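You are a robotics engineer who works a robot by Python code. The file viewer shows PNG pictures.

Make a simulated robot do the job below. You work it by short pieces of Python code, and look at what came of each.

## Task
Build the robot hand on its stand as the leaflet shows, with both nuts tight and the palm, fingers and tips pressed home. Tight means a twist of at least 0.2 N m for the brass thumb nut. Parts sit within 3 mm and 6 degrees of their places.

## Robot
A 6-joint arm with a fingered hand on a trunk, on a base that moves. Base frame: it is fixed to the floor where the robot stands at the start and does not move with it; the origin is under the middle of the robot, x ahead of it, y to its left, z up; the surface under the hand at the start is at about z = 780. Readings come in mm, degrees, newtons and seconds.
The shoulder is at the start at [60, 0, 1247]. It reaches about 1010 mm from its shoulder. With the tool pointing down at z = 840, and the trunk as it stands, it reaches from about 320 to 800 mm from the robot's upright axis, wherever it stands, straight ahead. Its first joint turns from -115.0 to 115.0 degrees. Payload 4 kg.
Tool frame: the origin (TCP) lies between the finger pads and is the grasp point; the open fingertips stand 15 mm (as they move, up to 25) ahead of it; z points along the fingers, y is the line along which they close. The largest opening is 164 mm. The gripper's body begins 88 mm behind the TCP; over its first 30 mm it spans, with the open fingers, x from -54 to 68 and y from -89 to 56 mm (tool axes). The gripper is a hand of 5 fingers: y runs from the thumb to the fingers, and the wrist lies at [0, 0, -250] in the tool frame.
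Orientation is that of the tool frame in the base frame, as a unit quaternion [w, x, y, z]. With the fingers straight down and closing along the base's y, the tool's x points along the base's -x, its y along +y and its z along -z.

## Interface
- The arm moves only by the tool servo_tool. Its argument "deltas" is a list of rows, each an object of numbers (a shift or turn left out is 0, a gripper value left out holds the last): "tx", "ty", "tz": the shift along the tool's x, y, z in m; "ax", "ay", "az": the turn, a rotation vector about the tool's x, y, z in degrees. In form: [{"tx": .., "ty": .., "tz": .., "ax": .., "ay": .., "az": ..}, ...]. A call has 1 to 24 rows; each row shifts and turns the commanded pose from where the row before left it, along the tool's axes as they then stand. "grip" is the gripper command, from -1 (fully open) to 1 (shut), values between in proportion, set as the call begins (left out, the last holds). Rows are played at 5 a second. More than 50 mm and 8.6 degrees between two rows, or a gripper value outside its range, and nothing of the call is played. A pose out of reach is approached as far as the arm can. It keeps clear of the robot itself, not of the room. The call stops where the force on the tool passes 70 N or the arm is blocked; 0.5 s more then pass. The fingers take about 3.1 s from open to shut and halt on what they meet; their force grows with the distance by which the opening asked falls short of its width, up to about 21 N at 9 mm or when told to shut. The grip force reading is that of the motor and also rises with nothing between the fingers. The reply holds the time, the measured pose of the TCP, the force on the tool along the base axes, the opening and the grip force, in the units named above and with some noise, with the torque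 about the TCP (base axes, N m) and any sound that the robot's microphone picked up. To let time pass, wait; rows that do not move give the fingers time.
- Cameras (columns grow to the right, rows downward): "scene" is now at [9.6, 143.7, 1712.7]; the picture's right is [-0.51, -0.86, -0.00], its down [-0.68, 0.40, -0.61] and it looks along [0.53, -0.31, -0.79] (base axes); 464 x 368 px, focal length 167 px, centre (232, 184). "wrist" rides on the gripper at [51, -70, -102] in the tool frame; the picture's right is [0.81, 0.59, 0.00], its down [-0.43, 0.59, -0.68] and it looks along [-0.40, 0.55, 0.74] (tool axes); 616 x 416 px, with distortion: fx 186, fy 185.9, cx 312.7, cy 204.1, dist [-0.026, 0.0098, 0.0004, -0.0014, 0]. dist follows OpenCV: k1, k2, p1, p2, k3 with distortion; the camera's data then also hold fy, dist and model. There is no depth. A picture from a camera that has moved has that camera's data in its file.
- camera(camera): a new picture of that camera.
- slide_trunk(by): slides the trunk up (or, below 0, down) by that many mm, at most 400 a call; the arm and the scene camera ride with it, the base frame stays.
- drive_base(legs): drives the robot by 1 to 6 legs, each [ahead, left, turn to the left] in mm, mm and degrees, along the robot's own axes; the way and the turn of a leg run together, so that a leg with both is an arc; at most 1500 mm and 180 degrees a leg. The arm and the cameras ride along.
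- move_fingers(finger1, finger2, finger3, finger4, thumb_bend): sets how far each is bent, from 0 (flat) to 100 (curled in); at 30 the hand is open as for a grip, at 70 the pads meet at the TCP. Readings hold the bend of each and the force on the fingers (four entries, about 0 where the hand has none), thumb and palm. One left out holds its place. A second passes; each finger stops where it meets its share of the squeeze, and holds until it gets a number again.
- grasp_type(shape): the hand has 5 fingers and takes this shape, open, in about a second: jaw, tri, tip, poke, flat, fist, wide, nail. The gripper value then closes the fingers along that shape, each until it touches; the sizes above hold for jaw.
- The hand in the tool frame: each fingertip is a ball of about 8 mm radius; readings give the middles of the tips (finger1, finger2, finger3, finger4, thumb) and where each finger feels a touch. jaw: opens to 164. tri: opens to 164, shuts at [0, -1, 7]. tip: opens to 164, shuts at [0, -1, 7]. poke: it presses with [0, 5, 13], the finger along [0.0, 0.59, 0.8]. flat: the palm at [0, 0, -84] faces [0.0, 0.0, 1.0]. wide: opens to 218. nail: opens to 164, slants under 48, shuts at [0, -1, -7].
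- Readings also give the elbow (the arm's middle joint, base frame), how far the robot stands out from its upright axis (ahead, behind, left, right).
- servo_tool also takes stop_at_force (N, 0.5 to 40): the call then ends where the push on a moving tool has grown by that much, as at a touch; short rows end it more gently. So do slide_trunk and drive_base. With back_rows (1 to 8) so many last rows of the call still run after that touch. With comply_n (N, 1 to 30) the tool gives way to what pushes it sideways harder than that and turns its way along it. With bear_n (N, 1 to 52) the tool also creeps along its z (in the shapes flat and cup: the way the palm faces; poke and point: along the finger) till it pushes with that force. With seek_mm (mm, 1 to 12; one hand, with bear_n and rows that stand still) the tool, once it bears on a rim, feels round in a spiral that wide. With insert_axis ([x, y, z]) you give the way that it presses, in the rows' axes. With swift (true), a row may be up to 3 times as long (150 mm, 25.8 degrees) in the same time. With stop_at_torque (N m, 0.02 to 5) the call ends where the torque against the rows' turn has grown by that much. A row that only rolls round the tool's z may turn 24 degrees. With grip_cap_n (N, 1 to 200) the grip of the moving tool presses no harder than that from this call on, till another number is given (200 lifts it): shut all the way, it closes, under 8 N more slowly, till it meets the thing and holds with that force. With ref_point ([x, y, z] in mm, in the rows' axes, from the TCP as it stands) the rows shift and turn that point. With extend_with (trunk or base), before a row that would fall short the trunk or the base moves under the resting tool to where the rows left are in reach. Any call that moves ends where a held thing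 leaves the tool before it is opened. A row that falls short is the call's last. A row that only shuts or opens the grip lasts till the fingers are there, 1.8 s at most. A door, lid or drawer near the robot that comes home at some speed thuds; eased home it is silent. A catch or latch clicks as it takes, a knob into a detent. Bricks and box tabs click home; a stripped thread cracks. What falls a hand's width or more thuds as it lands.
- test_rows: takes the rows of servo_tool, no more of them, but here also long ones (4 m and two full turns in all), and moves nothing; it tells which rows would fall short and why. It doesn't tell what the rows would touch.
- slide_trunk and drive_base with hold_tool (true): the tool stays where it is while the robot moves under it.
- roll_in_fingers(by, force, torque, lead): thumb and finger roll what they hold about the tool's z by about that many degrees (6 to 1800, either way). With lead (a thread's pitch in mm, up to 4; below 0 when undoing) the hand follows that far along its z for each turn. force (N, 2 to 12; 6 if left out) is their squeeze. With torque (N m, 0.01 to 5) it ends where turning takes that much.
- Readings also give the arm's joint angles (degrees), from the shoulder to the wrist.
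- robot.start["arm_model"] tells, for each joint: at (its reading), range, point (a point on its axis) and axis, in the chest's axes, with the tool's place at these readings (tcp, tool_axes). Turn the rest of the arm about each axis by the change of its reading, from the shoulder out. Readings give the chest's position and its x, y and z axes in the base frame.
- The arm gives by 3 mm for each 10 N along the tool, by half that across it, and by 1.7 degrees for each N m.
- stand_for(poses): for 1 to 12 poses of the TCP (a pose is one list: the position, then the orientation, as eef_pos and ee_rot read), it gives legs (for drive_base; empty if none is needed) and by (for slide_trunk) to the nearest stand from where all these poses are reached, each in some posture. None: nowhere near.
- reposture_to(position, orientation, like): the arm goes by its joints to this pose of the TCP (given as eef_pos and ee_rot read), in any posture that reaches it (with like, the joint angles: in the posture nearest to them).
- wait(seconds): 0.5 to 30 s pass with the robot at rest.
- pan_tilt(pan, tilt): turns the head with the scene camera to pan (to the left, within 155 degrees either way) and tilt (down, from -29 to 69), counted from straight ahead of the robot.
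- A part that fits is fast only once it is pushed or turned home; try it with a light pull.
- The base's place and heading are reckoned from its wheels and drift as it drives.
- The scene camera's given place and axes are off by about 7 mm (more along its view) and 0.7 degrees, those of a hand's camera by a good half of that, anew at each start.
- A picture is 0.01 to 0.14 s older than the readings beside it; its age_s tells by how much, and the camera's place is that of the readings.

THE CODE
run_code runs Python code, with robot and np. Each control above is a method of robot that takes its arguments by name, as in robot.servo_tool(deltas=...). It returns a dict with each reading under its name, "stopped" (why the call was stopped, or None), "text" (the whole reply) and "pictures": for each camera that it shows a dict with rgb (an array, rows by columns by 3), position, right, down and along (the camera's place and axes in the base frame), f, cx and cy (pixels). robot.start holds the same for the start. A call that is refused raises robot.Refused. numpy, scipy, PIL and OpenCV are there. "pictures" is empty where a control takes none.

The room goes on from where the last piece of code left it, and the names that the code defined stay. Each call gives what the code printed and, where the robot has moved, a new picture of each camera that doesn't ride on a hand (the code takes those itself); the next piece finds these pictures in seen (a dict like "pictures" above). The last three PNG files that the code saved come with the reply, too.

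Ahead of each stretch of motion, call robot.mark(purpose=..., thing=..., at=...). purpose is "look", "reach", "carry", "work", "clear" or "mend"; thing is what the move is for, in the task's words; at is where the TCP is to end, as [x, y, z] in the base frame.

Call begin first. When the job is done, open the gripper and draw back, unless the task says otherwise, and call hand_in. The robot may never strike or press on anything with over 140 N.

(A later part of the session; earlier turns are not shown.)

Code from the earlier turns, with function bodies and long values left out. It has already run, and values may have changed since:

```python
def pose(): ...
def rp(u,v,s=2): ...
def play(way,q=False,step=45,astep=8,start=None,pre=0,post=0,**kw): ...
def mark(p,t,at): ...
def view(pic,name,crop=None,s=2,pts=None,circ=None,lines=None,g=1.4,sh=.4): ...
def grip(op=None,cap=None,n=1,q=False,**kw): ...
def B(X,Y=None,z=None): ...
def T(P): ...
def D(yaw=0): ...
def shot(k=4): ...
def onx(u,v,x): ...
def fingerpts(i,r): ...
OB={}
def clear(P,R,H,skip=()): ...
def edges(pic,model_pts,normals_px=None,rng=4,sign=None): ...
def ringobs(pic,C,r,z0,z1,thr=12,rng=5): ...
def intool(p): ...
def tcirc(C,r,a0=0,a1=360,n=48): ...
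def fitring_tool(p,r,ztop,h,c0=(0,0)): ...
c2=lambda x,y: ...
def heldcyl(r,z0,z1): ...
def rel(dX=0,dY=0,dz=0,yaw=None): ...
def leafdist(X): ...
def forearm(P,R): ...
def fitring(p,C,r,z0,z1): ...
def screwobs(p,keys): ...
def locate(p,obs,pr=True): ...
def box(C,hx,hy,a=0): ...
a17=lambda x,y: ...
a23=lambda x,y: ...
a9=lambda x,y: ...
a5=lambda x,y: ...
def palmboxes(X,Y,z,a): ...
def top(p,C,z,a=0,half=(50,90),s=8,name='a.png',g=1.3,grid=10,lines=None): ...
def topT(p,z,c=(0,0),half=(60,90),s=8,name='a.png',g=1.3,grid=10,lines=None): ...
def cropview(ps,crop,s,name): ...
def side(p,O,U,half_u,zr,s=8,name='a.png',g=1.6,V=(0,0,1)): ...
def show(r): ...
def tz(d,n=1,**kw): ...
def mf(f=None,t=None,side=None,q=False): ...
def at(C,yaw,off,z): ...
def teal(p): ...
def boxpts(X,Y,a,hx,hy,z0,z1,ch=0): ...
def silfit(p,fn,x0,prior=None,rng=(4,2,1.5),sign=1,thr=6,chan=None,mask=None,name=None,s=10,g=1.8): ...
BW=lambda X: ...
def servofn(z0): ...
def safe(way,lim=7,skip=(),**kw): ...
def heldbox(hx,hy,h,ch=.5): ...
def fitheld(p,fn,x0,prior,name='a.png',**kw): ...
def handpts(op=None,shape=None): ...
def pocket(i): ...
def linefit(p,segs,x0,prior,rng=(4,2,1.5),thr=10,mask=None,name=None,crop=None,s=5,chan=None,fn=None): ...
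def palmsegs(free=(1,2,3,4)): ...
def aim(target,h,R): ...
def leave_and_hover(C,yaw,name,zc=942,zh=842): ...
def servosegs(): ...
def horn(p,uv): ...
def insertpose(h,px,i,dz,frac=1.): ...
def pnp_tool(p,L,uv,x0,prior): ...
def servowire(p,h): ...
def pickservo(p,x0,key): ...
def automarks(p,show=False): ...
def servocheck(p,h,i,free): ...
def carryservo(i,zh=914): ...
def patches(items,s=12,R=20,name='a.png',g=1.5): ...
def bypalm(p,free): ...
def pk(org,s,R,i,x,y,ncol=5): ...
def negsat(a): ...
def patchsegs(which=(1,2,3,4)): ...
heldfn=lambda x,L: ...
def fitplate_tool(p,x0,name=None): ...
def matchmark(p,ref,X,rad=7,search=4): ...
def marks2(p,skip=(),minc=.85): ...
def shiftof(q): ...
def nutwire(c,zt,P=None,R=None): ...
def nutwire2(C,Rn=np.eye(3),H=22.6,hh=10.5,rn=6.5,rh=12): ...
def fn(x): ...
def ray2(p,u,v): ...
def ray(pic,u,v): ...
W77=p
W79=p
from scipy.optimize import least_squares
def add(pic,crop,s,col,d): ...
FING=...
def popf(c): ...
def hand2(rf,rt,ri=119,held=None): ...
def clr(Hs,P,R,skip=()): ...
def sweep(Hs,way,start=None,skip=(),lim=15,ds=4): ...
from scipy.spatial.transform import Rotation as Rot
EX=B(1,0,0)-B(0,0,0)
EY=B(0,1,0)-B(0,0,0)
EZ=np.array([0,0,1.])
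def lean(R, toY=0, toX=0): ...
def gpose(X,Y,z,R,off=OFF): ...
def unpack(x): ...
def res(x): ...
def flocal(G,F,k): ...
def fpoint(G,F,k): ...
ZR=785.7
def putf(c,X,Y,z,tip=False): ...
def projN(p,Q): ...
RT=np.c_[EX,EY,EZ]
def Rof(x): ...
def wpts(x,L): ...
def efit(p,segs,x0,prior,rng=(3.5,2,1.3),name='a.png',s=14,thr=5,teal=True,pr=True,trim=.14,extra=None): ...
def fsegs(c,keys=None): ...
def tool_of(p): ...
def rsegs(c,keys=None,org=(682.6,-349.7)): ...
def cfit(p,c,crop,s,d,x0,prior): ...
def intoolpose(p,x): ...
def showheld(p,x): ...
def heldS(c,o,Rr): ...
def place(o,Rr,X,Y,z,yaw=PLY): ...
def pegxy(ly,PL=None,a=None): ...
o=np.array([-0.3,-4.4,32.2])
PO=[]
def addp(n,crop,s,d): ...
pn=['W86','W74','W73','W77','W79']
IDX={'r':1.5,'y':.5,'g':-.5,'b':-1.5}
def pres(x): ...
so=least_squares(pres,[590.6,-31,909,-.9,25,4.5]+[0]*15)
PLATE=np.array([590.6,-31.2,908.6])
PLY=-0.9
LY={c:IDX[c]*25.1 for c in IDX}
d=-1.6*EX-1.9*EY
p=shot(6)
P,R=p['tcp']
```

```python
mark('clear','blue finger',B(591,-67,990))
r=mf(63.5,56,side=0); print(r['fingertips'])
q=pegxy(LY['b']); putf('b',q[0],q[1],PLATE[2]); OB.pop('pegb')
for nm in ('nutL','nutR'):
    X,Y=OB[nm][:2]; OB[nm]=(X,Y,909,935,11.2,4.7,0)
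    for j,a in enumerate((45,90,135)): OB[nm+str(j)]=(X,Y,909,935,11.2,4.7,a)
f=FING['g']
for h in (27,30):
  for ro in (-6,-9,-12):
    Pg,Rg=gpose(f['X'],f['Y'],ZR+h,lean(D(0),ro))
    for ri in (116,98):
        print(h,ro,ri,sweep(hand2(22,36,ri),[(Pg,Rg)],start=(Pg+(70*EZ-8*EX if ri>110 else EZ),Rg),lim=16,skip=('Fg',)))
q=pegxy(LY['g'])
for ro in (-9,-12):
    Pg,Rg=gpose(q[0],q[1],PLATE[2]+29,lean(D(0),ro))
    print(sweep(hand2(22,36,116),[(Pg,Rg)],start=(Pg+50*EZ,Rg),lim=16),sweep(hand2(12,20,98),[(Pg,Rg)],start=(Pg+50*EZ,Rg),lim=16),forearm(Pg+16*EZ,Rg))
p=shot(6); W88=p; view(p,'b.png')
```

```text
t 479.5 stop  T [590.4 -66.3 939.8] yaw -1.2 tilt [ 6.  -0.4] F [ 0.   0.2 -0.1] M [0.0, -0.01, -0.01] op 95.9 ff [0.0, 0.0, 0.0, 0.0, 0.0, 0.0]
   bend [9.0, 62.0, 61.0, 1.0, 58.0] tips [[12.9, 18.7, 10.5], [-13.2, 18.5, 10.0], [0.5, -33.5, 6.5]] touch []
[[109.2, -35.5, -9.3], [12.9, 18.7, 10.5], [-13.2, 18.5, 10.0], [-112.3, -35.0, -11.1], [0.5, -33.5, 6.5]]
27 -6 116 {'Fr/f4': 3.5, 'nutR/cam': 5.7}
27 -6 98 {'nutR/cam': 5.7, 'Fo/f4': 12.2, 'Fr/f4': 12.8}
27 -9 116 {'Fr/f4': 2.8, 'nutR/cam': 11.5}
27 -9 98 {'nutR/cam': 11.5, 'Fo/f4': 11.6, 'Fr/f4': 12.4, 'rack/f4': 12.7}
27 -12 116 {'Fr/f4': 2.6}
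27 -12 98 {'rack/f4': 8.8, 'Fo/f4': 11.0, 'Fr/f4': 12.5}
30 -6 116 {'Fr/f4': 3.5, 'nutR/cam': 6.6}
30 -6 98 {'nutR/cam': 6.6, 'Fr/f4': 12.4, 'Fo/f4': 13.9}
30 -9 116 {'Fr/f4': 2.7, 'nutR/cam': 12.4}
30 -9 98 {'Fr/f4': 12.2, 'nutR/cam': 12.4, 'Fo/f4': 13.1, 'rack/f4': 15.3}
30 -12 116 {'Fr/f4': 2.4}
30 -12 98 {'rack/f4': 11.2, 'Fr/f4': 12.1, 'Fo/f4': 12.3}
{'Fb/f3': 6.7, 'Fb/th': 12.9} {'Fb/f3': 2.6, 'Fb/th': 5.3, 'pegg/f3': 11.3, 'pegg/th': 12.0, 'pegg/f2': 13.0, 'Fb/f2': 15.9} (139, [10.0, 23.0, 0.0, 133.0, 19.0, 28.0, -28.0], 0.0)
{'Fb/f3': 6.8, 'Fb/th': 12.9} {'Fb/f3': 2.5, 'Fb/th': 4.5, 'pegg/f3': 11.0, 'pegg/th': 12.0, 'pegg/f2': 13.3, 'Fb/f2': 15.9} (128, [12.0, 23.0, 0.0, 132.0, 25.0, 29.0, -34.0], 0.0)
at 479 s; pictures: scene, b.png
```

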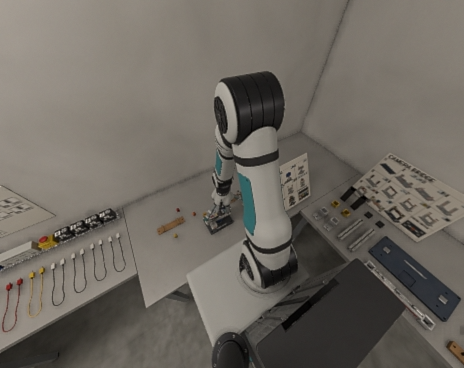

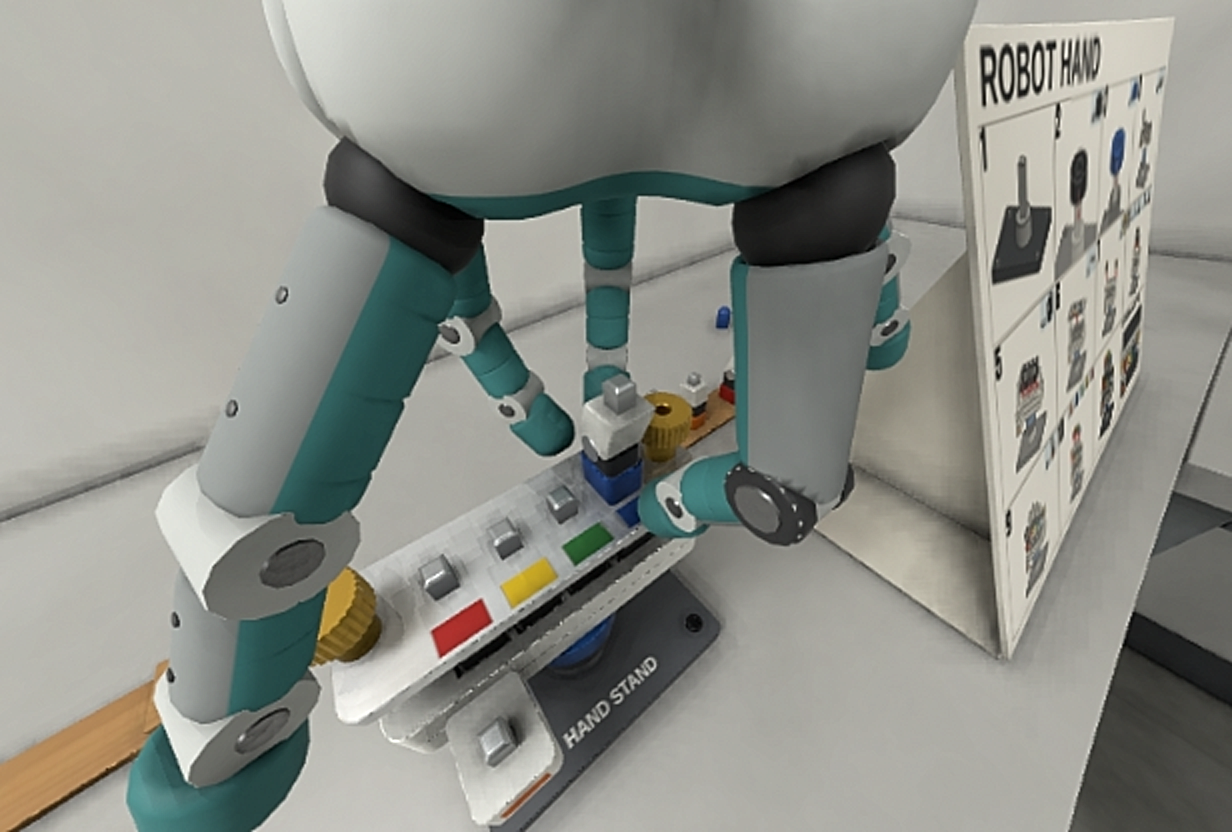

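```python
P,R=pose()
f=FING['g']; Pg,Rg=gpose(f['X'],f['Y'],ZR+28,lean(D(0),-10))
way=[(P+58*EZ,R,25),(B(660,-115,990),lean(D(0),-5)),(B(690,-165,935),Rg),(Pg+62*EZ-7*EX,Rg,25)]
Hs=hand2(22.7,33.5,116)
print(sweep(Hs,way,lim=25))
print(sweep(Hs,[(Pg+25*EZ-5*EX,Rg),(Pg,Rg)],start=way[-1][:2],lim=15))
for w in way: print(forearm(*w[:2]))
```

```text
{'Fb/f3': 2.2, 'Fb/f2': 4.5, 'nutR/f3': 5.1, 'Fb/th': 7.0, 'pegg/f2': 13.7, 'palm/th': 13.7, 'palm/f2': 17.1, 'palm/f3': 17.2, 'palm/f1': 18.4, 'nutL/f1': 18.4, 'Fg/f3': 18.5, 'leaflet/f4': 18.6, 'Fg/th': 20.4, 'Fg/f2': 21.3, 'Fr/f4': 23.6, 'nutR/th': 25.0}
{'Fr/f4': 2.7, 'Fg/f3': 3.9, 'Fg/f2': 4.8, 'Fg/th': 8.2, 'nutR/cam': 13.8}
(182, [8.0, 13.0, 0.0, 139.0, 1.0, 23.0, -8.0], 0.0)
(152, [15.0, 26.0, 0.0, 119.0, 8.0, 37.0, -22.0], 0.0)
(102, [22.0, 38.0, 0.0, 109.0, 15.0, 38.0, -35.0], 0.0)
(56, [24.0, 45.0, 0.0, 108.0, 17.0, 32.0, -39.0], 0.0)
at 479 s; pictures: none, as the robot has not moved
```

```python
mark('reach','green finger',Pg)
r=play(way,post=1)
p=shot(6); W89=p; view(p,'b.png')
KG=['b0++ b0-+','b0-+ b0--','b0++ b1++','b0-- b1--','k0-+ k0--','k0++ k0-+','w0-+ w0--','w0++ w1++','w0-- w1--','w1+- w1--','k0-- k1--']
x=efit(p,fsegs('g',KG),[f['X'],f['Y'],ZR,0,0,0],[3,3,.3,4,.5,.5])
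```

```text
t 482.0 stop  T [ 678.4 -173.9  882.1] yaw 0.1 tilt [0.1 9.8] F [0.5 0.2 0.7] M [-0.01, -0.02, 0.0] op 95.9 ff [0.1, 0.0, 0.0, 0.0, 0.0, 0.0]
fit [680.82, -170.29, 785.71, -0.34, 0.01, -0.07] n 62 rms 0.45
at 482 s; pictures: scene, b.png, a.png
```

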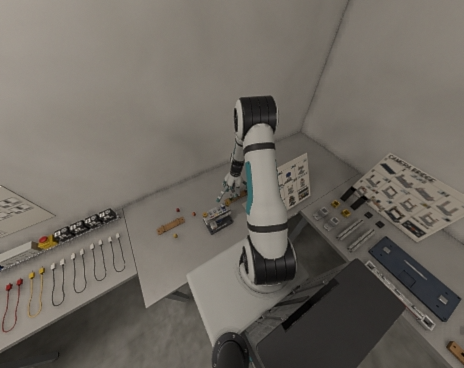

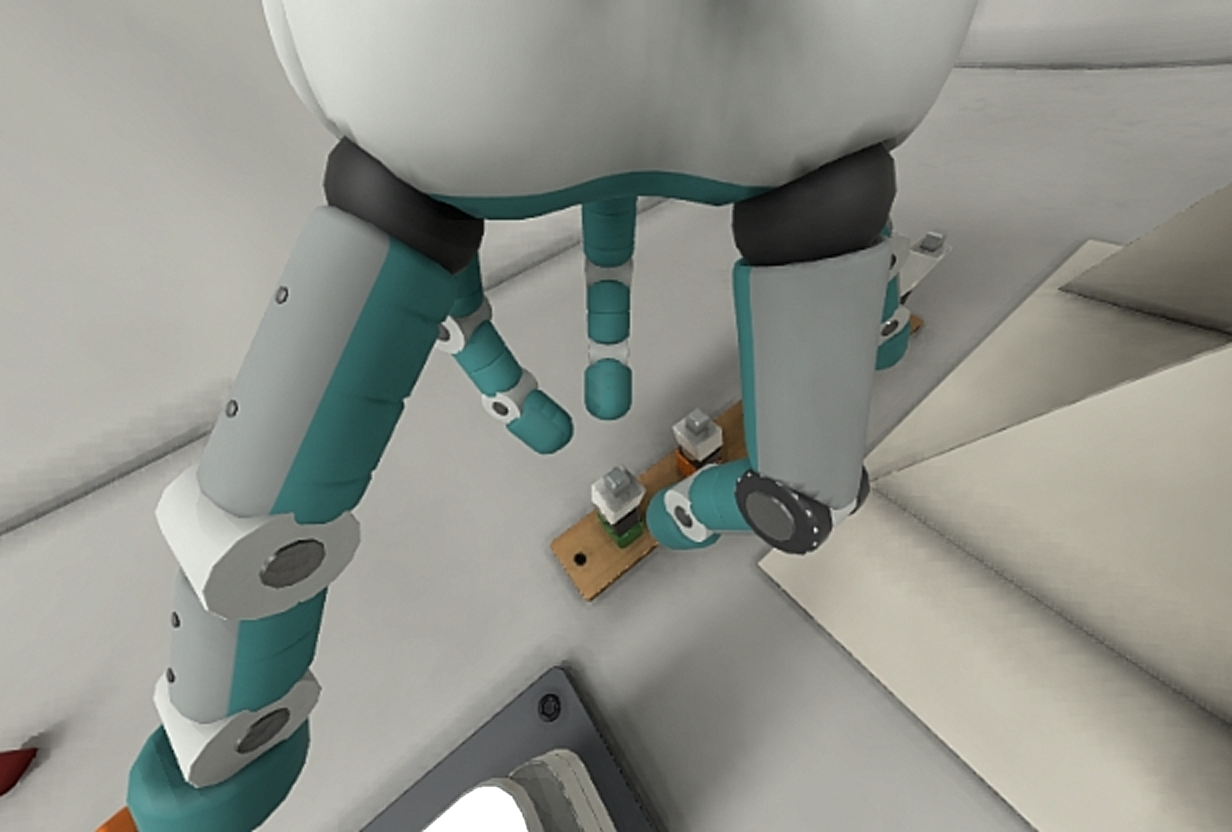

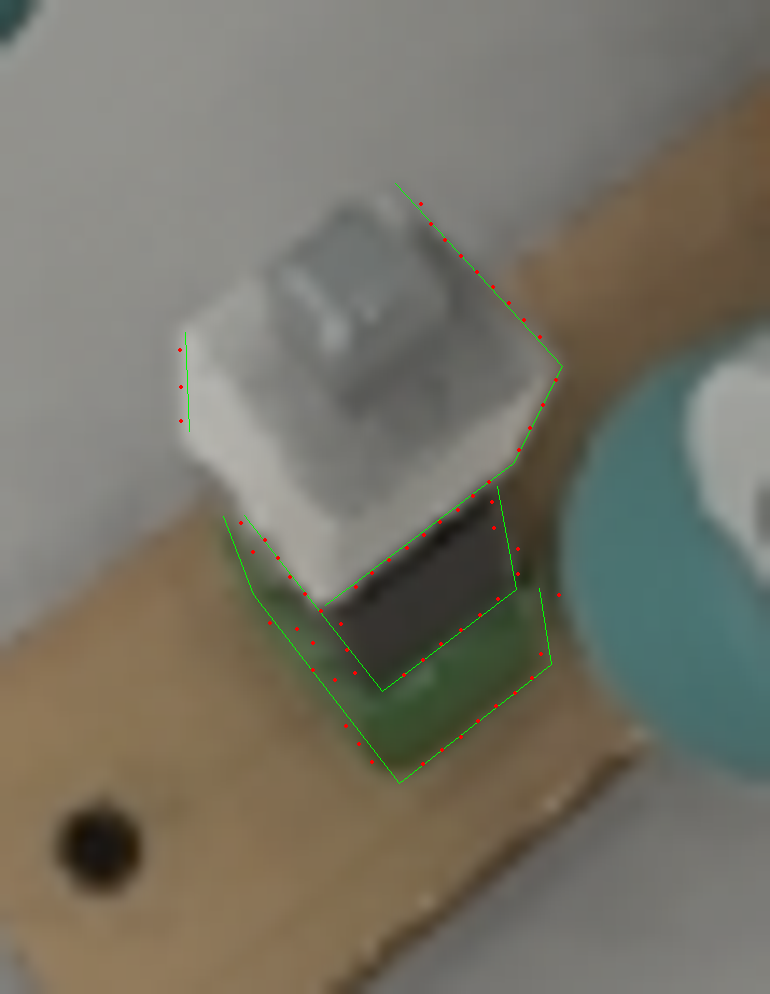

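```python
Pg,Rg=gpose(680.8,-170.2,ZR+27,lean(D(0),-10))
r=play([(Pg+40*EZ-5*EX,Rg,12),(Pg+15*EZ-2.5*EX,Rg,10),(Pg,Rg,6)],stop_at_force=3,post=1)
print(T(Pg),r['fingertips'])
p=shot(6); W90=p; view(p,'b.png')
x=efit(p,fsegs('g',KG),[680.8,-170.2,ZR,0,0,0],[3,3,.3,4,.5,.5])
P,R=p['tcp']; print('knuckle point in tool',R.T@(B(x[0],x[1],ZR+27)-P))
```

```text
t 485.0 stop  T [ 686.2 -171.7  820.3] yaw 0.1 tilt [0.1 9.7] F [ 0.4 -0.4  0.3] M [-0.02, -0.01, 0.0] op 95.9 ff [0.0, 0.0, 0.1, 0.0, 0.0, 0.0]
[ 686.1 -171.3  819.1] [[109.2, -35.5, -9.3], [13.3, 18.9, 6.8], [-14.8, 18.5, 6.5], [-112.3, -35.0, -11.1], [0.3, -36.8, 7.4]]
fit [681.58, -170.17, 785.78, -3.21, -0.96, 0.04] n 90 rms 0.64
knuckle point in tool [ 0.2 -4.7  7.7]
at 485 s; pictures: scene, b.png, a.png
```

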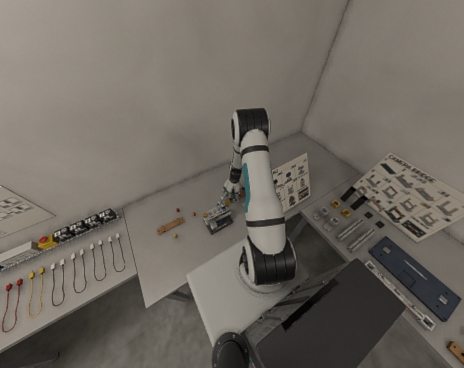

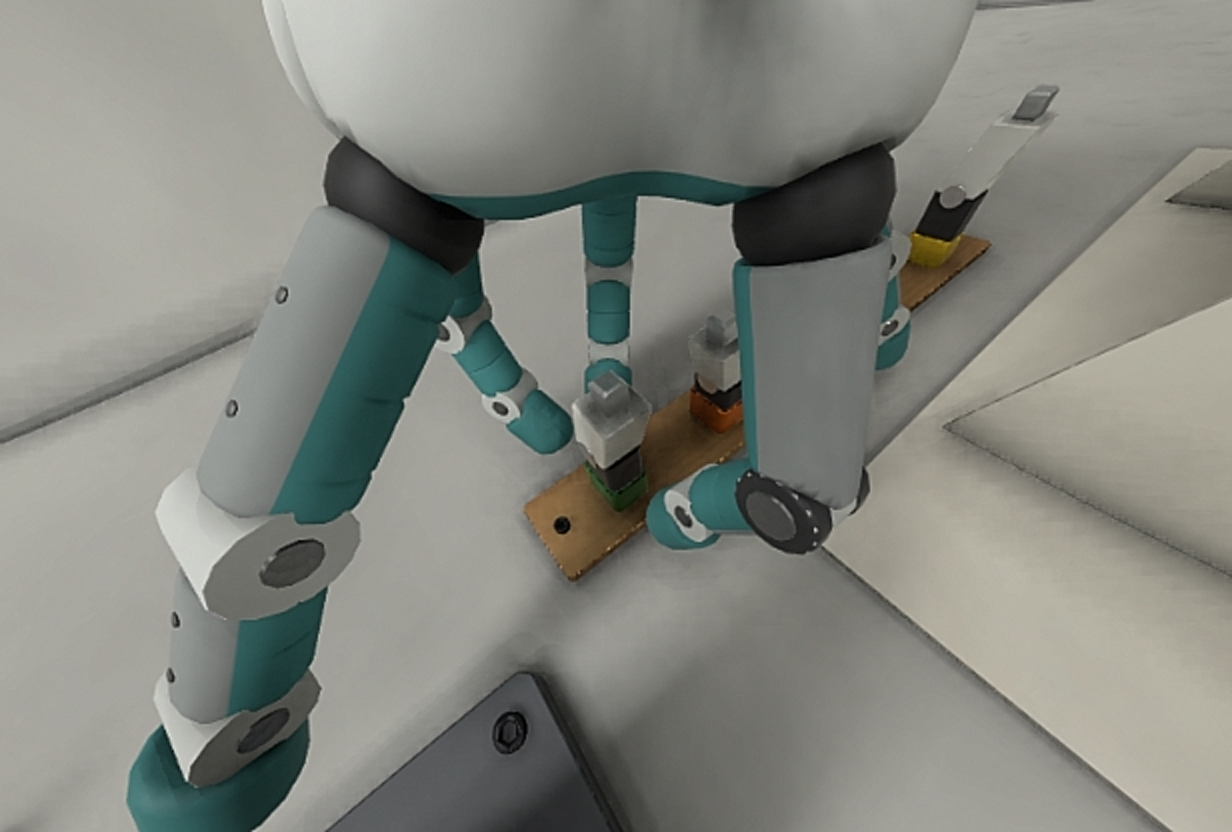

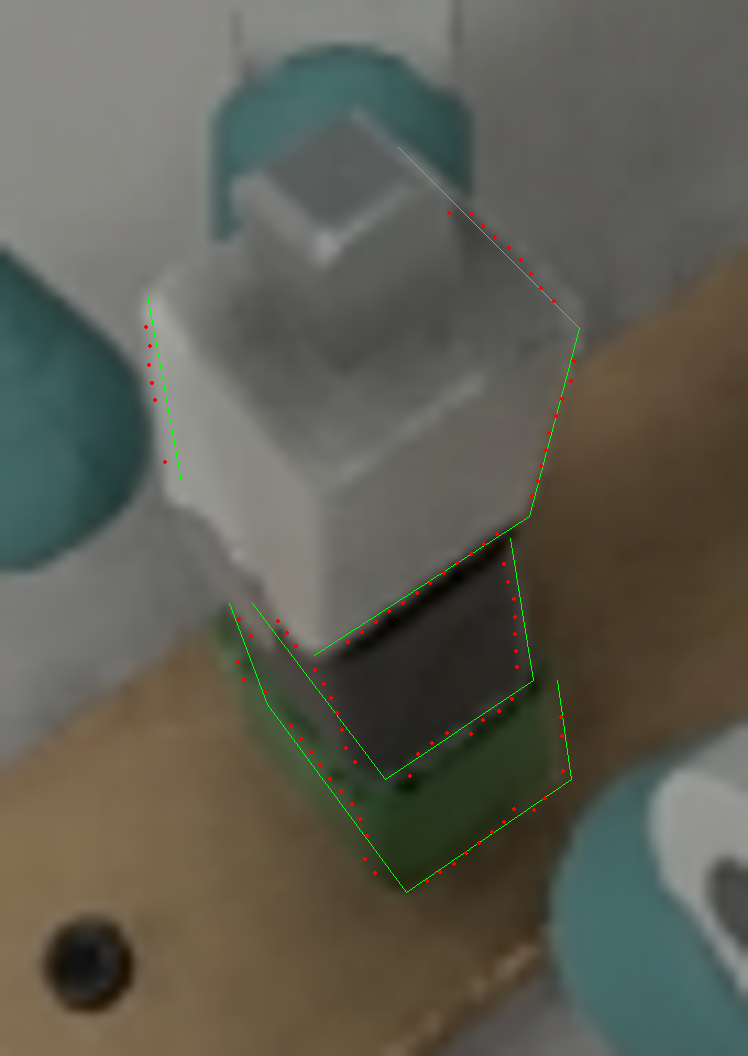

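```python
r=grip(cap=12,n=5); print(r['fingertips'],r['gripper_force'])
p=shot(6); W91=p; view(p,'b.png',crop=(520,320,740,540),s=10)
```

```text
t 486.4 stop  T [ 686.1 -171.7  820.7] yaw 0.1 tilt [0.1 9.8] F [ 1.1  0.1 -0.5] M [-0.03, -0.07, -0.03] op 17.7 ff [0.0, 3.1, 2.5, 0.0, 3.2, 0.1]
   tips [[7.1, 10.3, 7.1], [-7.4, 11.7, 7.1], [0.2, -22.6, 7.3]] touch [None, [4.9, 5.7, 6.9], [-4.5, 5.8, 6.3], None, [-0.1, -16.0, 5.3]]
[[112.4, -36.0, -10.6], [7.1, 10.3, 7.1], [-7.4, 11.7, 7.1], [-112.1, -35.1, -9.3], [0.2, -22.6, 7.3]] 12.0
at 486 s; pictures: scene, b.png
```

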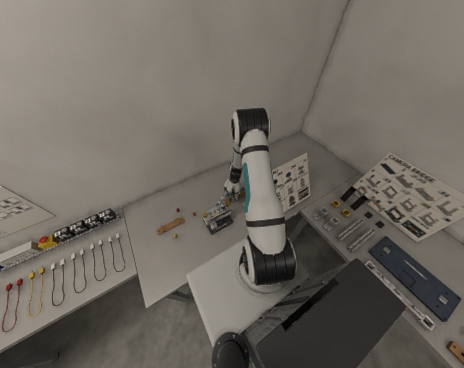

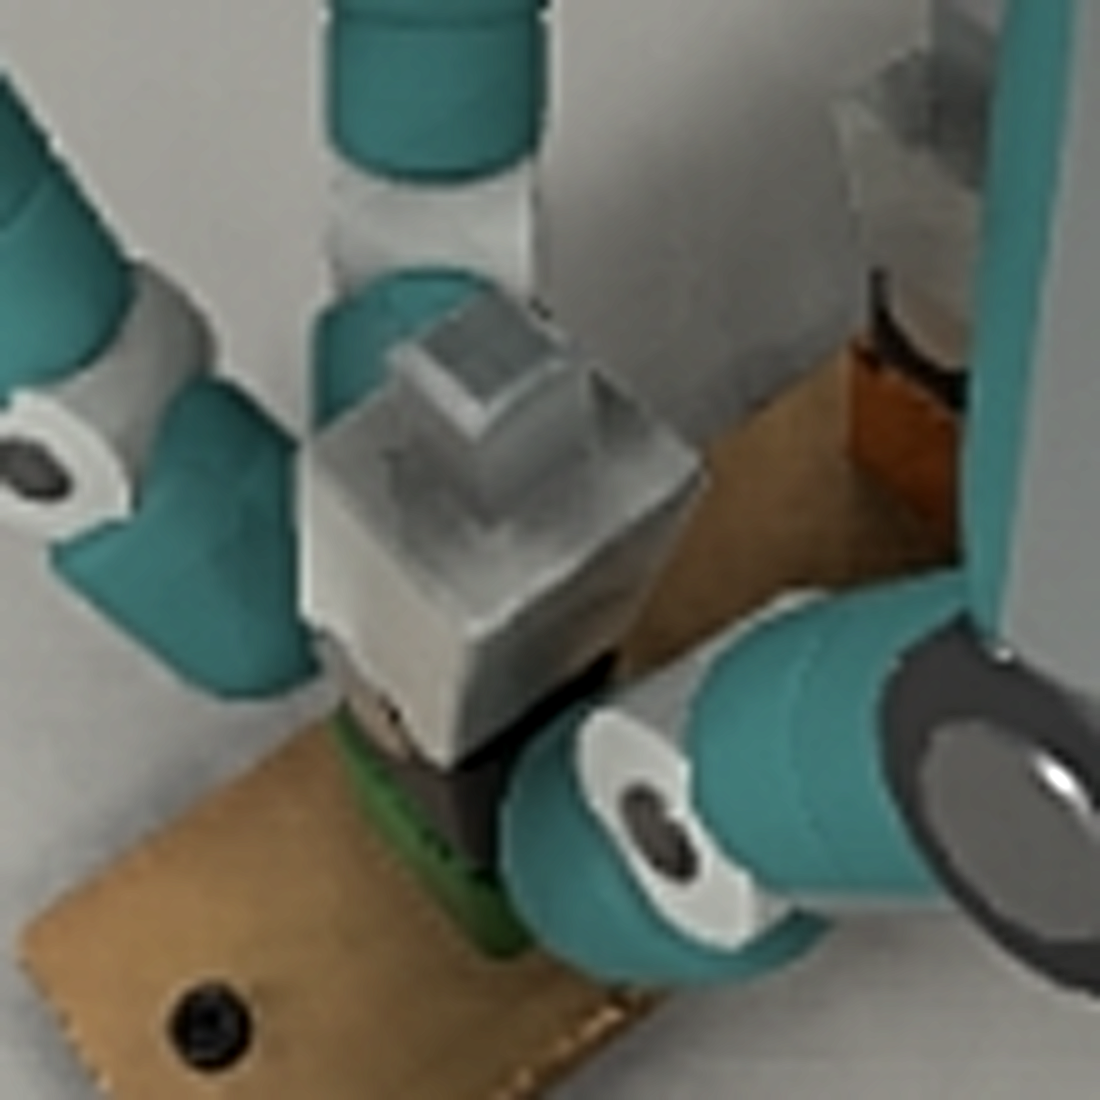

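```python
mark('carry','green finger',B(595,-44,943))
P,R=pose()
r=play([(P+16*EZ,R,5.5),(P+40*EZ-3*EX,R,24),(P+80*EZ-3*EX,R,40)],pre=1)
print(r['fingertips'],r['gripper_force'],[l for l in r['text'].split('\n') if 'touch' in l])
p=shot(6); W92=p; view(p,'b.png',crop=(520,320,740,540),s=10)
```

```text
t 488.3 stop  T [ 683.5 -171.   901.6] yaw -0.0 tilt [-0.   9.9] F [ 0.5  0.1 -1.5] M [0.01, -0.02, -0.02] op 18.1 ff [0.0, 8.3, 7.2, 0.0, 10.6, 0.0]
[[89.5, -28.9, 4.8], [5.8, 8.4, 7.4], [-6.7, 9.2, 6.2], [-90.6, -28.6, 4.6], [-0.3, -21.8, 6.0]] 11.9 ['touch: [-, [3.8, 5.0, 7.3], [-4.7, 6.0, 7.1], -, [0.3, -16.9, 6.1]]']
at 488 s; pictures: scene, b.png
```

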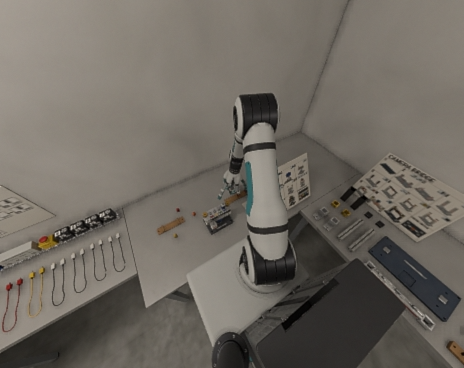

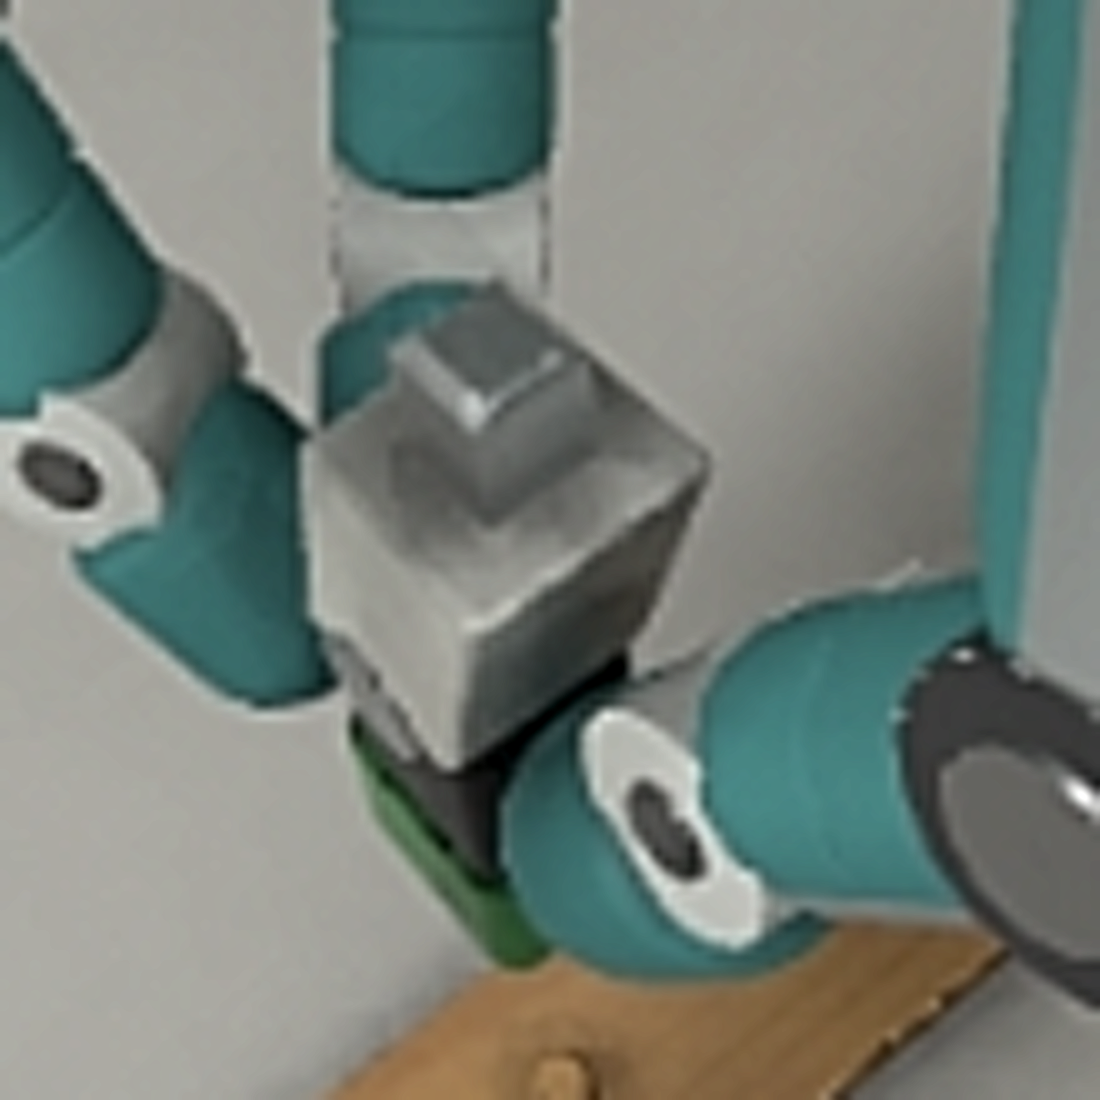

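```python
P,R=p['tcp']; t=T(P+R@np.array([0,-6.5,6.5])-28.3*EZ)
x=cfit(p,'g',(520,320),10,{'w1++':(303,452),'w1-+':(475,632),'w1--':(712,462),'w0++':(318,625),'w0-+':(447,772),'b0-+':(515,972),'b0++':(375,810),'b1++':(348,725),'p1++':(398,355),'p1-+':(478,415),'p1+-':(497,290),'p1--':(572,355),'w0--':(635,650)},[*t,0,0,0],[3,3,.7,5,5,10])
showheld(p,x)
KH=['b0++ b0-+','b0++ b1++','w0++ w1++','w0-+ w1-+','w1-+ w1--','w1+- w1--','w1++ w1-+','w0-- w1--','w0-+ w0--']
x2=efit(p,fsegs('g',KH),x,[2,2,.5,4,3,4],rng=(2,1.3))
showheld(p,x2)
for xx in (x,x2): print('knuckle in tool',(R.T@(wpts(xx,[0,0,28])[0]-P)).round(2))
```

```text
cfit [676.91, -168.91, 866.75, 0.64, 0.18, -1.11] 0.48
held: origin in tool [-4.  -6.5 34.7] yaw,pitch(+back),roll [ 0.6 -1.2 -9.8]
fit [676.37, -168.39, 867.37, 0.97, 0.71, -0.99] n 83 rms 0.29
held: origin in tool [-3.4 -7.1 34.2] yaw,pitch(+back),roll [ 1.  -1.  -9.3]
knuckle in tool [ 0.7 -7.1  7.1]
knuckle in tool [ 1.1 -7.6  6.5]
at 488 s; pictures: a.png
```

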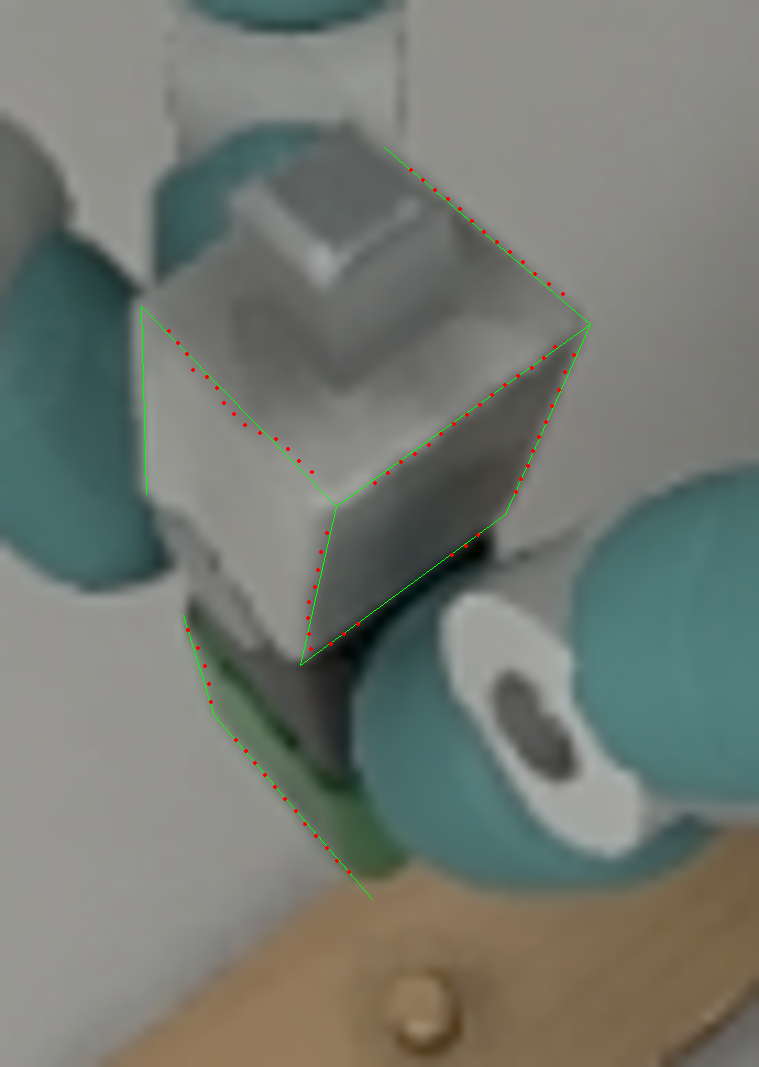

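```python
_,Rr=intoolpose(p,(x+x2)/2); o=np.array([-4.2,-6.2,35.0])
popf('g'); q=pegxy(LY['g'])
Ph,Rh=place(o,Rr,q[0],q[1],924.5)
way=[(B(690,-140,960),Rg),(B(665,-45,1000),Rh),(Ph+25*EZ+18*EX+6*EY,Rh,30),(Ph,Rh,10)]
Hh=hand2(11,22,95,heldS('g',o,Rr))
print(T(Ph),sweep(Hh,way,lim=25))
print(sweep(Hh,[(Ph-15.9*EZ,Rh)],start=(Ph,Rh),lim=12))
for w in way: print(forearm(*w[:2]))
```

```text
[597.2 -45.6 959.6] {'pegg/held': 5.1, 'Fb/f3': 5.6, 'Fb/th': 6.9, 'Fb/held': 8.0, 'palm/held': 15.2, 'pegy/held': 15.5, 'Fb/f2': 16.4, 'nutR/f4': 22.8}
{'pegg/held': -4.0, 'palm/held': -0.7, 'Fb/f3': 2.6, 'Fb/th': 5.3, 'Fb/held': 7.6, 'pegg/f3': 11.2}
(125, [20.0, 34.0, 0.0, 111.0, 15.0, 39.0, -32.0], 0.0)
(183, [9.0, 24.0, 0.0, 120.0, 15.0, 39.0, -19.0], 0.0)
(162, [9.0, 21.0, 0.0, 129.0, 17.0, 33.0, -22.0], 0.0)
(136, [10.0, 23.0, 0.0, 132.0, 20.0, 29.0, -26.0], 0.0)
at 488 s; pictures: none, as the robot has not moved
```

```python
def pegsegs(cs):
    out=[]
    for c in cs:
        y=LY[c]; g=4.4
        out+=[((-g,y+g,0),(-g,y-g,0)),((-g,y-g,0),(-g,y-g,7)),((-g,y+g,0),(-g,y+g,7))]
    return out
def patchs(cs,sides=(0,1,2,3)):
    out=[]
    for c in cs:
        y=LY[c]; a,b=y+8.9,y-8.9
        e=[((-13,a,0),(-13,b,0)),((-22.7,a,0),(-22.7,b,0)),((-13,a,0),(-22.7,a,0)),((-13,b,0),(-22.7,b,0))]
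        out+=[e[i] for i in sides]
    return out
r=play(way,post=1)
print(r['fingertips'])
p=shot(6); W93=p; view(p,'b.png',crop=(420,340,740,640),s=7)
P,R=p['tcp']; t=T(P+R@o); e=Rot.from_matrix(RT.T@R@Rr).as_euler('zyx',degrees=True)
x=efit(p,fsegs('g',KH),[*t,e[0],e[2],e[1]],[1,1,.2,4,3,4],rng=(2,1.3))
showheld(p,x); print(t)
xp=efit(p,pegsegs('ry')+patchs('y')+patchs('r',(0,3))+patchs('g',(1,2)),[*PLATE,PLY,0,0],[2,2,.6,.6,.2,.2],name='c.png',rng=(2.5,1.5,1.2))
print('peg',wpts(xp,[0,LY['g'],0]) is not None and T(wpts(xp,[0,LY['g'],0])[0]))
```

```text
t 490.8 stop  T [596.9 -46.1 958. ] yaw -1.7 tilt [-0.8  9.6] F [-0.4 -1.5  0. ] M [-0.03, -0.01, -0.02] op 18.3 ff [0.1, 8.5, 7.5, 0.1, 10.5, 0.0]
[[89.5, -28.9, 4.8], [5.8, 8.4, 7.4], [-6.7, 9.2, 6.2], [-90.6, -28.6, 4.6], [-0.3, -21.8, 6.0]]
fit [589.3, -43.67, 923.12, -1.23, 0.25, 0.34] n 82 rms 0.36
held: origin in tool [-3.7 -7.  34.9] yaw,pitch(+back),roll [ 0.5 -0.8 -9.3]
[590.1 -44.2 922.9]
fit [590.75, -30.97, 908.96, -1.09, 0.01, 0.0] n 87 rms 0.2
peg [590.5 -43.5 909. ]
at 491 s; pictures: scene, b.png, a.png, c.png
```

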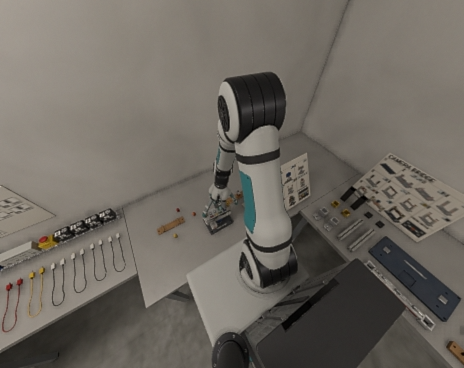

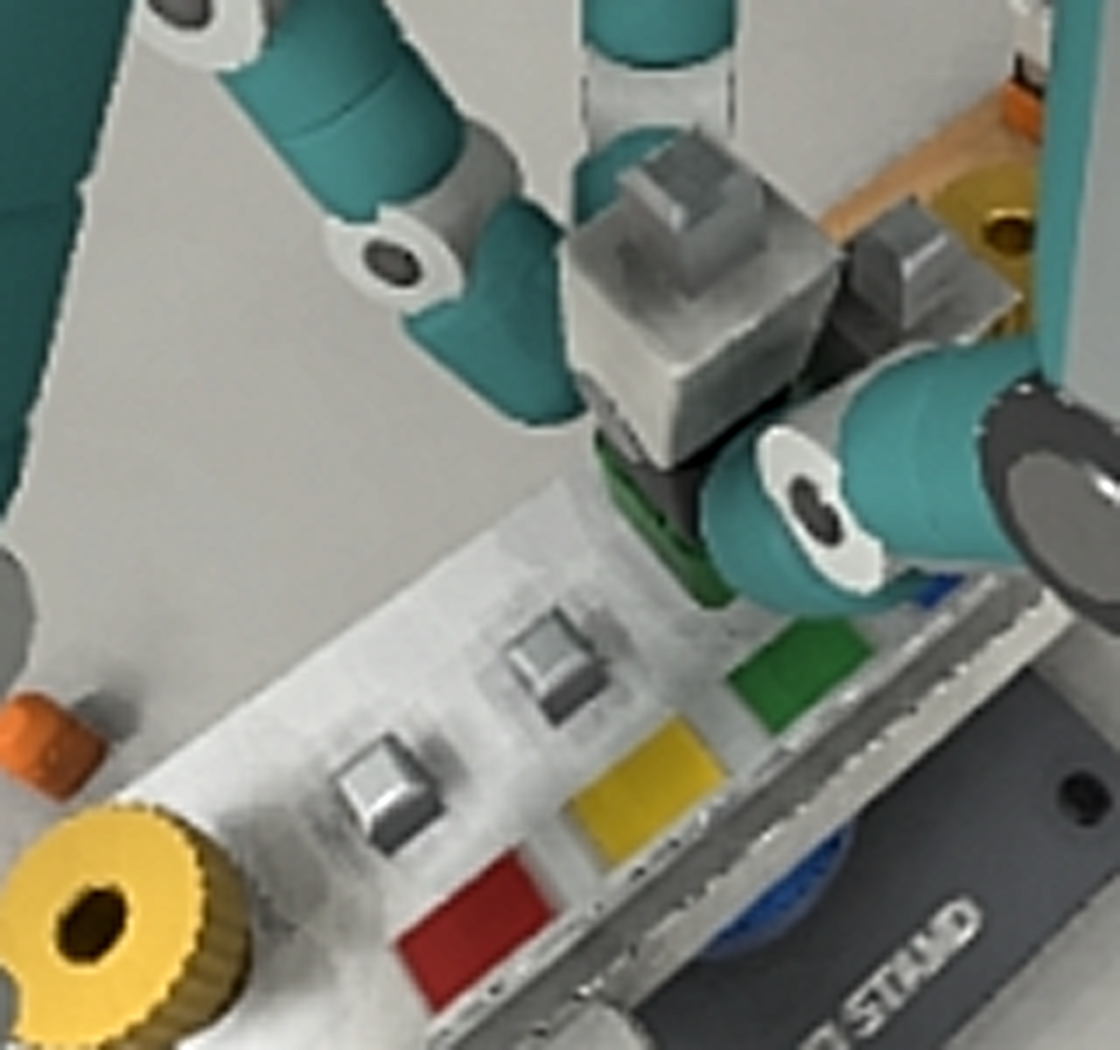

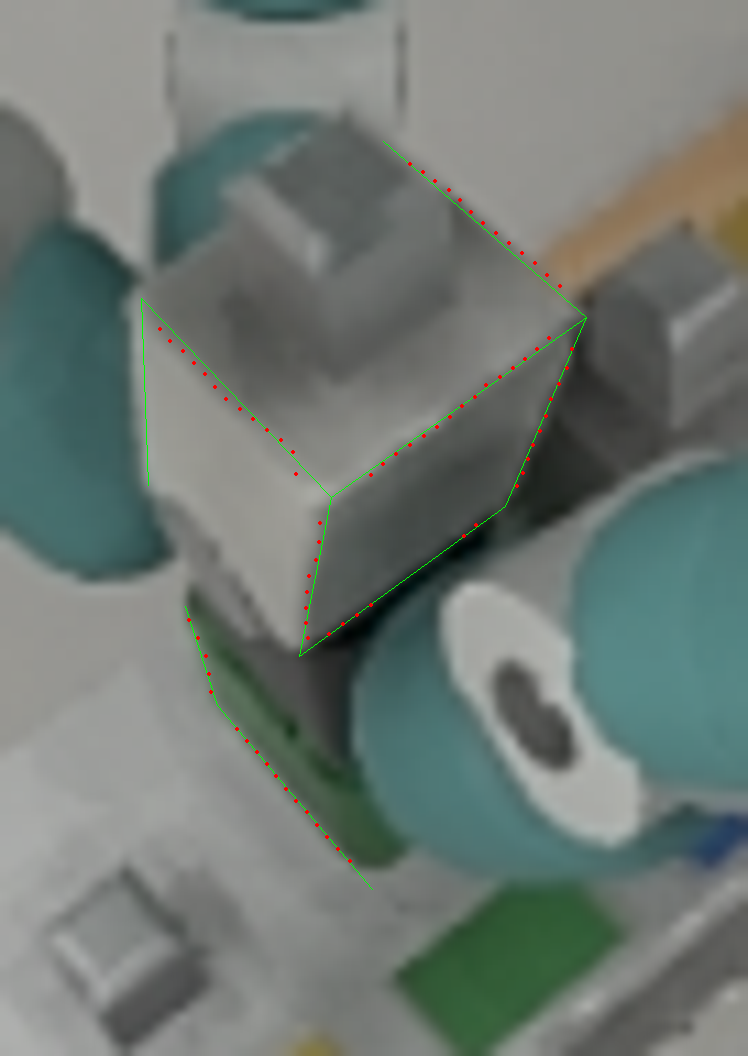

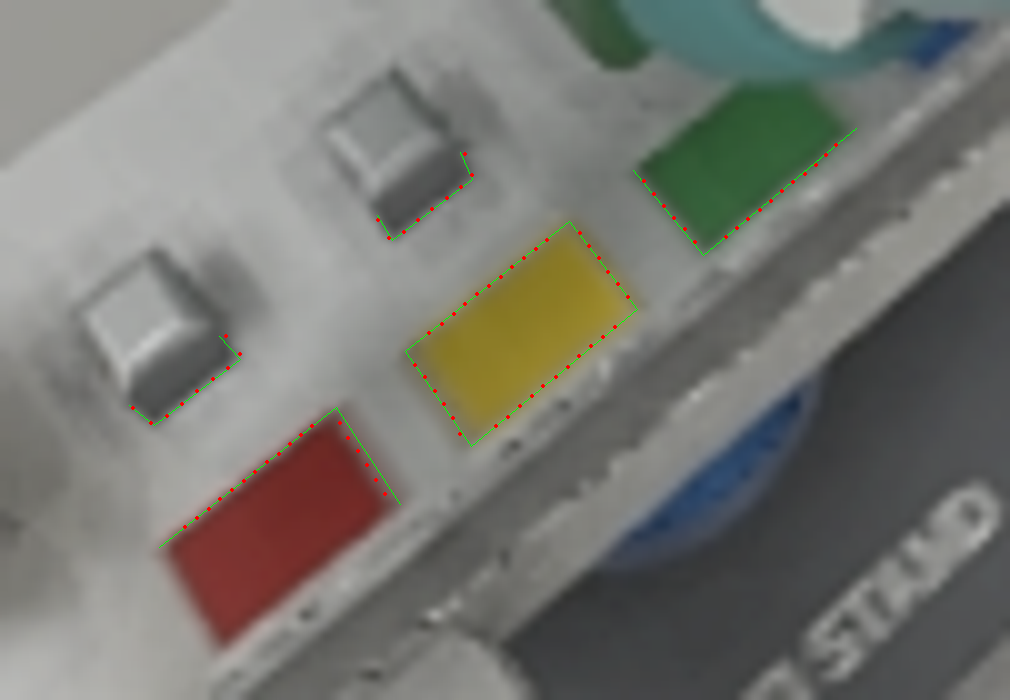

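```python
P,R=pose(); d=0.7*EX+0.4*EY
r=play([(P+d-2*EZ,R,3),(P+d-18*EZ,R,2)],stop_at_force=4)
p=shot(6); W94=p; view(p,'b.png',crop=(420,340,740,640),s=7)
P,R=p['tcp']; print('origin',T(P+R@o))
```

```text
t 493.3 stop stopped in row 9: the force on the tool changed by as much as was aske T [598.3 -46.  941.9] yaw -1.7 tilt [-0.8  9.6] F [-0.3 -2.   0.9] M [-0.01, 0.0, 0.04] op 17.9 ff [0.0, 9.4, 7.5, 0.1, 11.5, 0.0]
  >> ['heard: snap']
origin [591.5 -44.1 906.8]
at 493 s; pictures: scene, b.png
```

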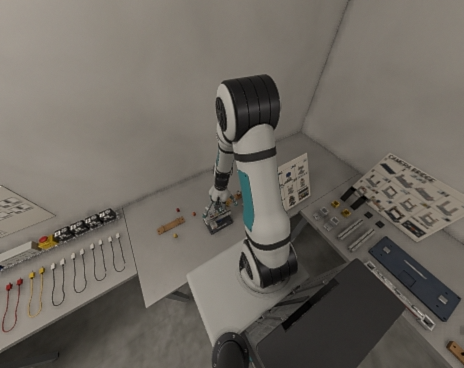

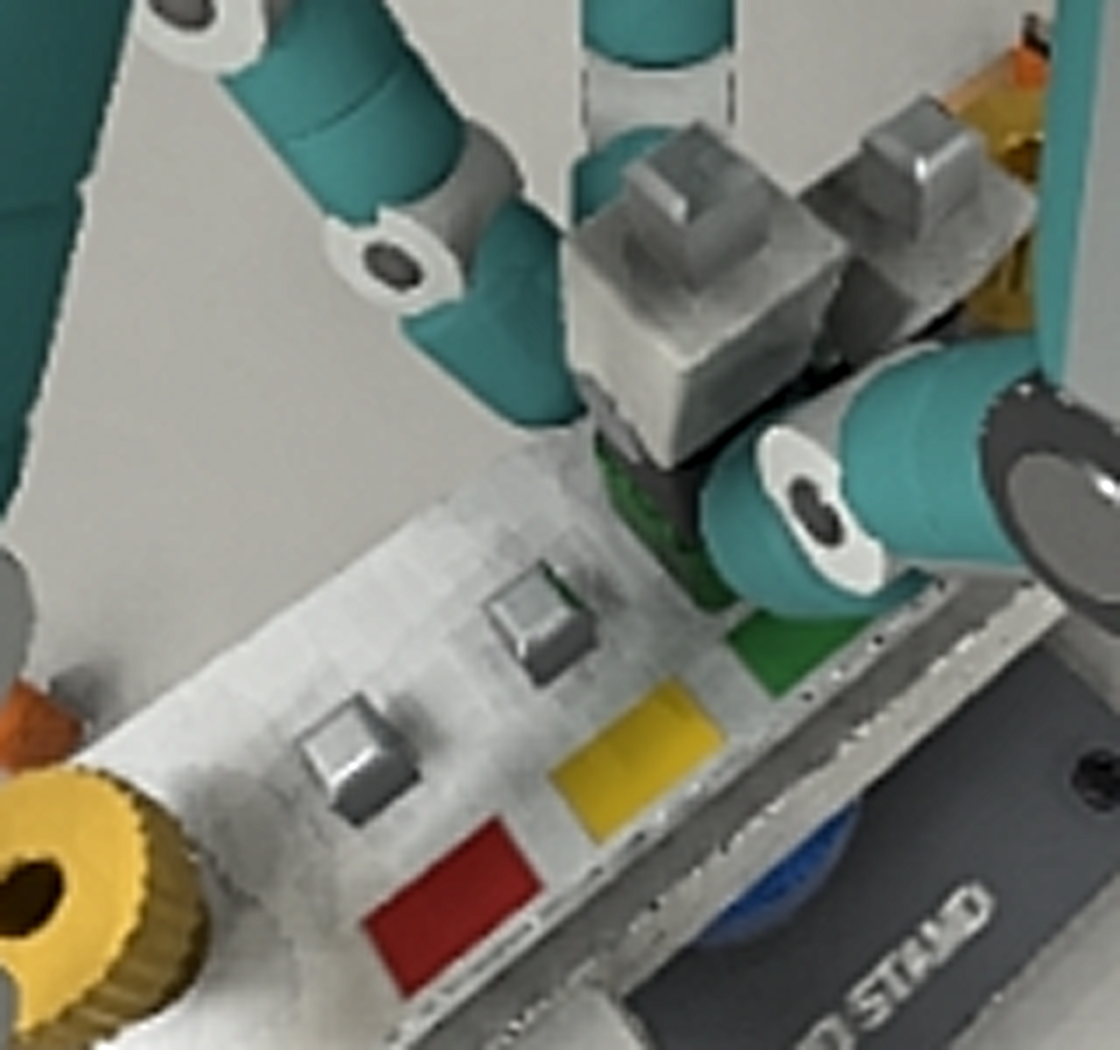

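```python
mark('clear','green finger',B(598,-46,1005))
r=mf(63.5,57,side=12); print(r['fingertips'])
putf('g',q[0],q[1],PLATE[2]); OB.pop('pegg')
P,R=pose()
f=FING['y']; Pg,Rg=gpose(f['X'],f['Y'],ZR+28,D(0))
way=[(P+68*EZ,R,30),(B(690,-100,1005),lean(D(0),-4)),(B(715,-260,915),D(0)),(B(695,-380,892),D(0)),(Pg+66*EZ-7*EX,Rg,25)]
tp=np.array(r['fingertips']); ri=np.hypot(*tp[0,:2]); Hs=hand2(np.hypot(*tp[1,:2]),-tp[4,1],ri)
print(sweep(Hs,way,lim=25))
print(sweep(Hs,[(Pg+40*EZ-5*EX,Rg),(Pg+15*EZ-2.5*EX,Rg),(Pg,Rg)],start=way[-1][:2],lim=15))
for w in way: print(forearm(*w[:2]))
```

```text
t 494.6 stop  T [598.2 -45.7 941.8] yaw -1.7 tilt [-0.8  9.6] F [ 0.2  0.2 -0.7] M [0.01, 0.0, 0.01] op 87.8 ff [0.0, 0.0, 0.0, 0.0, 0.1, 0.0]
   bend [16.0, 64.0, 64.0, 14.0, 56.0] tips [[12.2, 16.0, 7.1], [-12.3, 17.1, 6.2], [-0.1, -37.1, 6.8]] touch []
[[101.6, -33.8, -3.1], [12.2, 16.0, 7.1], [-12.3, 17.1, 6.2], [-104.0, -34.5, -5.3], [-0.1, -37.1, 6.8]]
{'Fg/th': 4.2, 'Fg/f2': 6.9, 'Fg/f3': 7.0, 'Fb/f3': 7.1, 'Fb/th': 12.3, 'leaflet/cam': 13.3, 'palm/f3': 14.9, 'Fy/f2': 16.7, 'Fy/f3': 16.7, 'palm/f2': 18.8, 'palm/th': 18.9, 'pegy/f2': 19.6, 'Fy/th': 20.3, 'Fb/f2': 22.7, 'nutR/f3': 24.5}
{'Fy/f2': 2.0, 'Fy/f3': 2.0, 'Fr/f1': 7.2, 'Fy/th': 10.8, 'leaflet/cam': 13.3}
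(177, [11.0, 15.0, 0.0, 132.0, 16.0, 36.0, -22.0], 0.0)
(184, [12.0, 26.0, 0.0, 115.0, 6.0, 40.0, -17.0], 0.0)
(106, [26.0, 45.0, 0.0, 99.0, 0.0, 36.0, -26.0], 0.0)
(74, [38.0, 53.0, 0.0, 88.0, 0.0, 40.0, -38.0], 0.0)
(60, [41.0, 55.0, 0.0, 85.0, 0.0, 40.0, -41.0], 0.0)
at 495 s; pictures: scene
```

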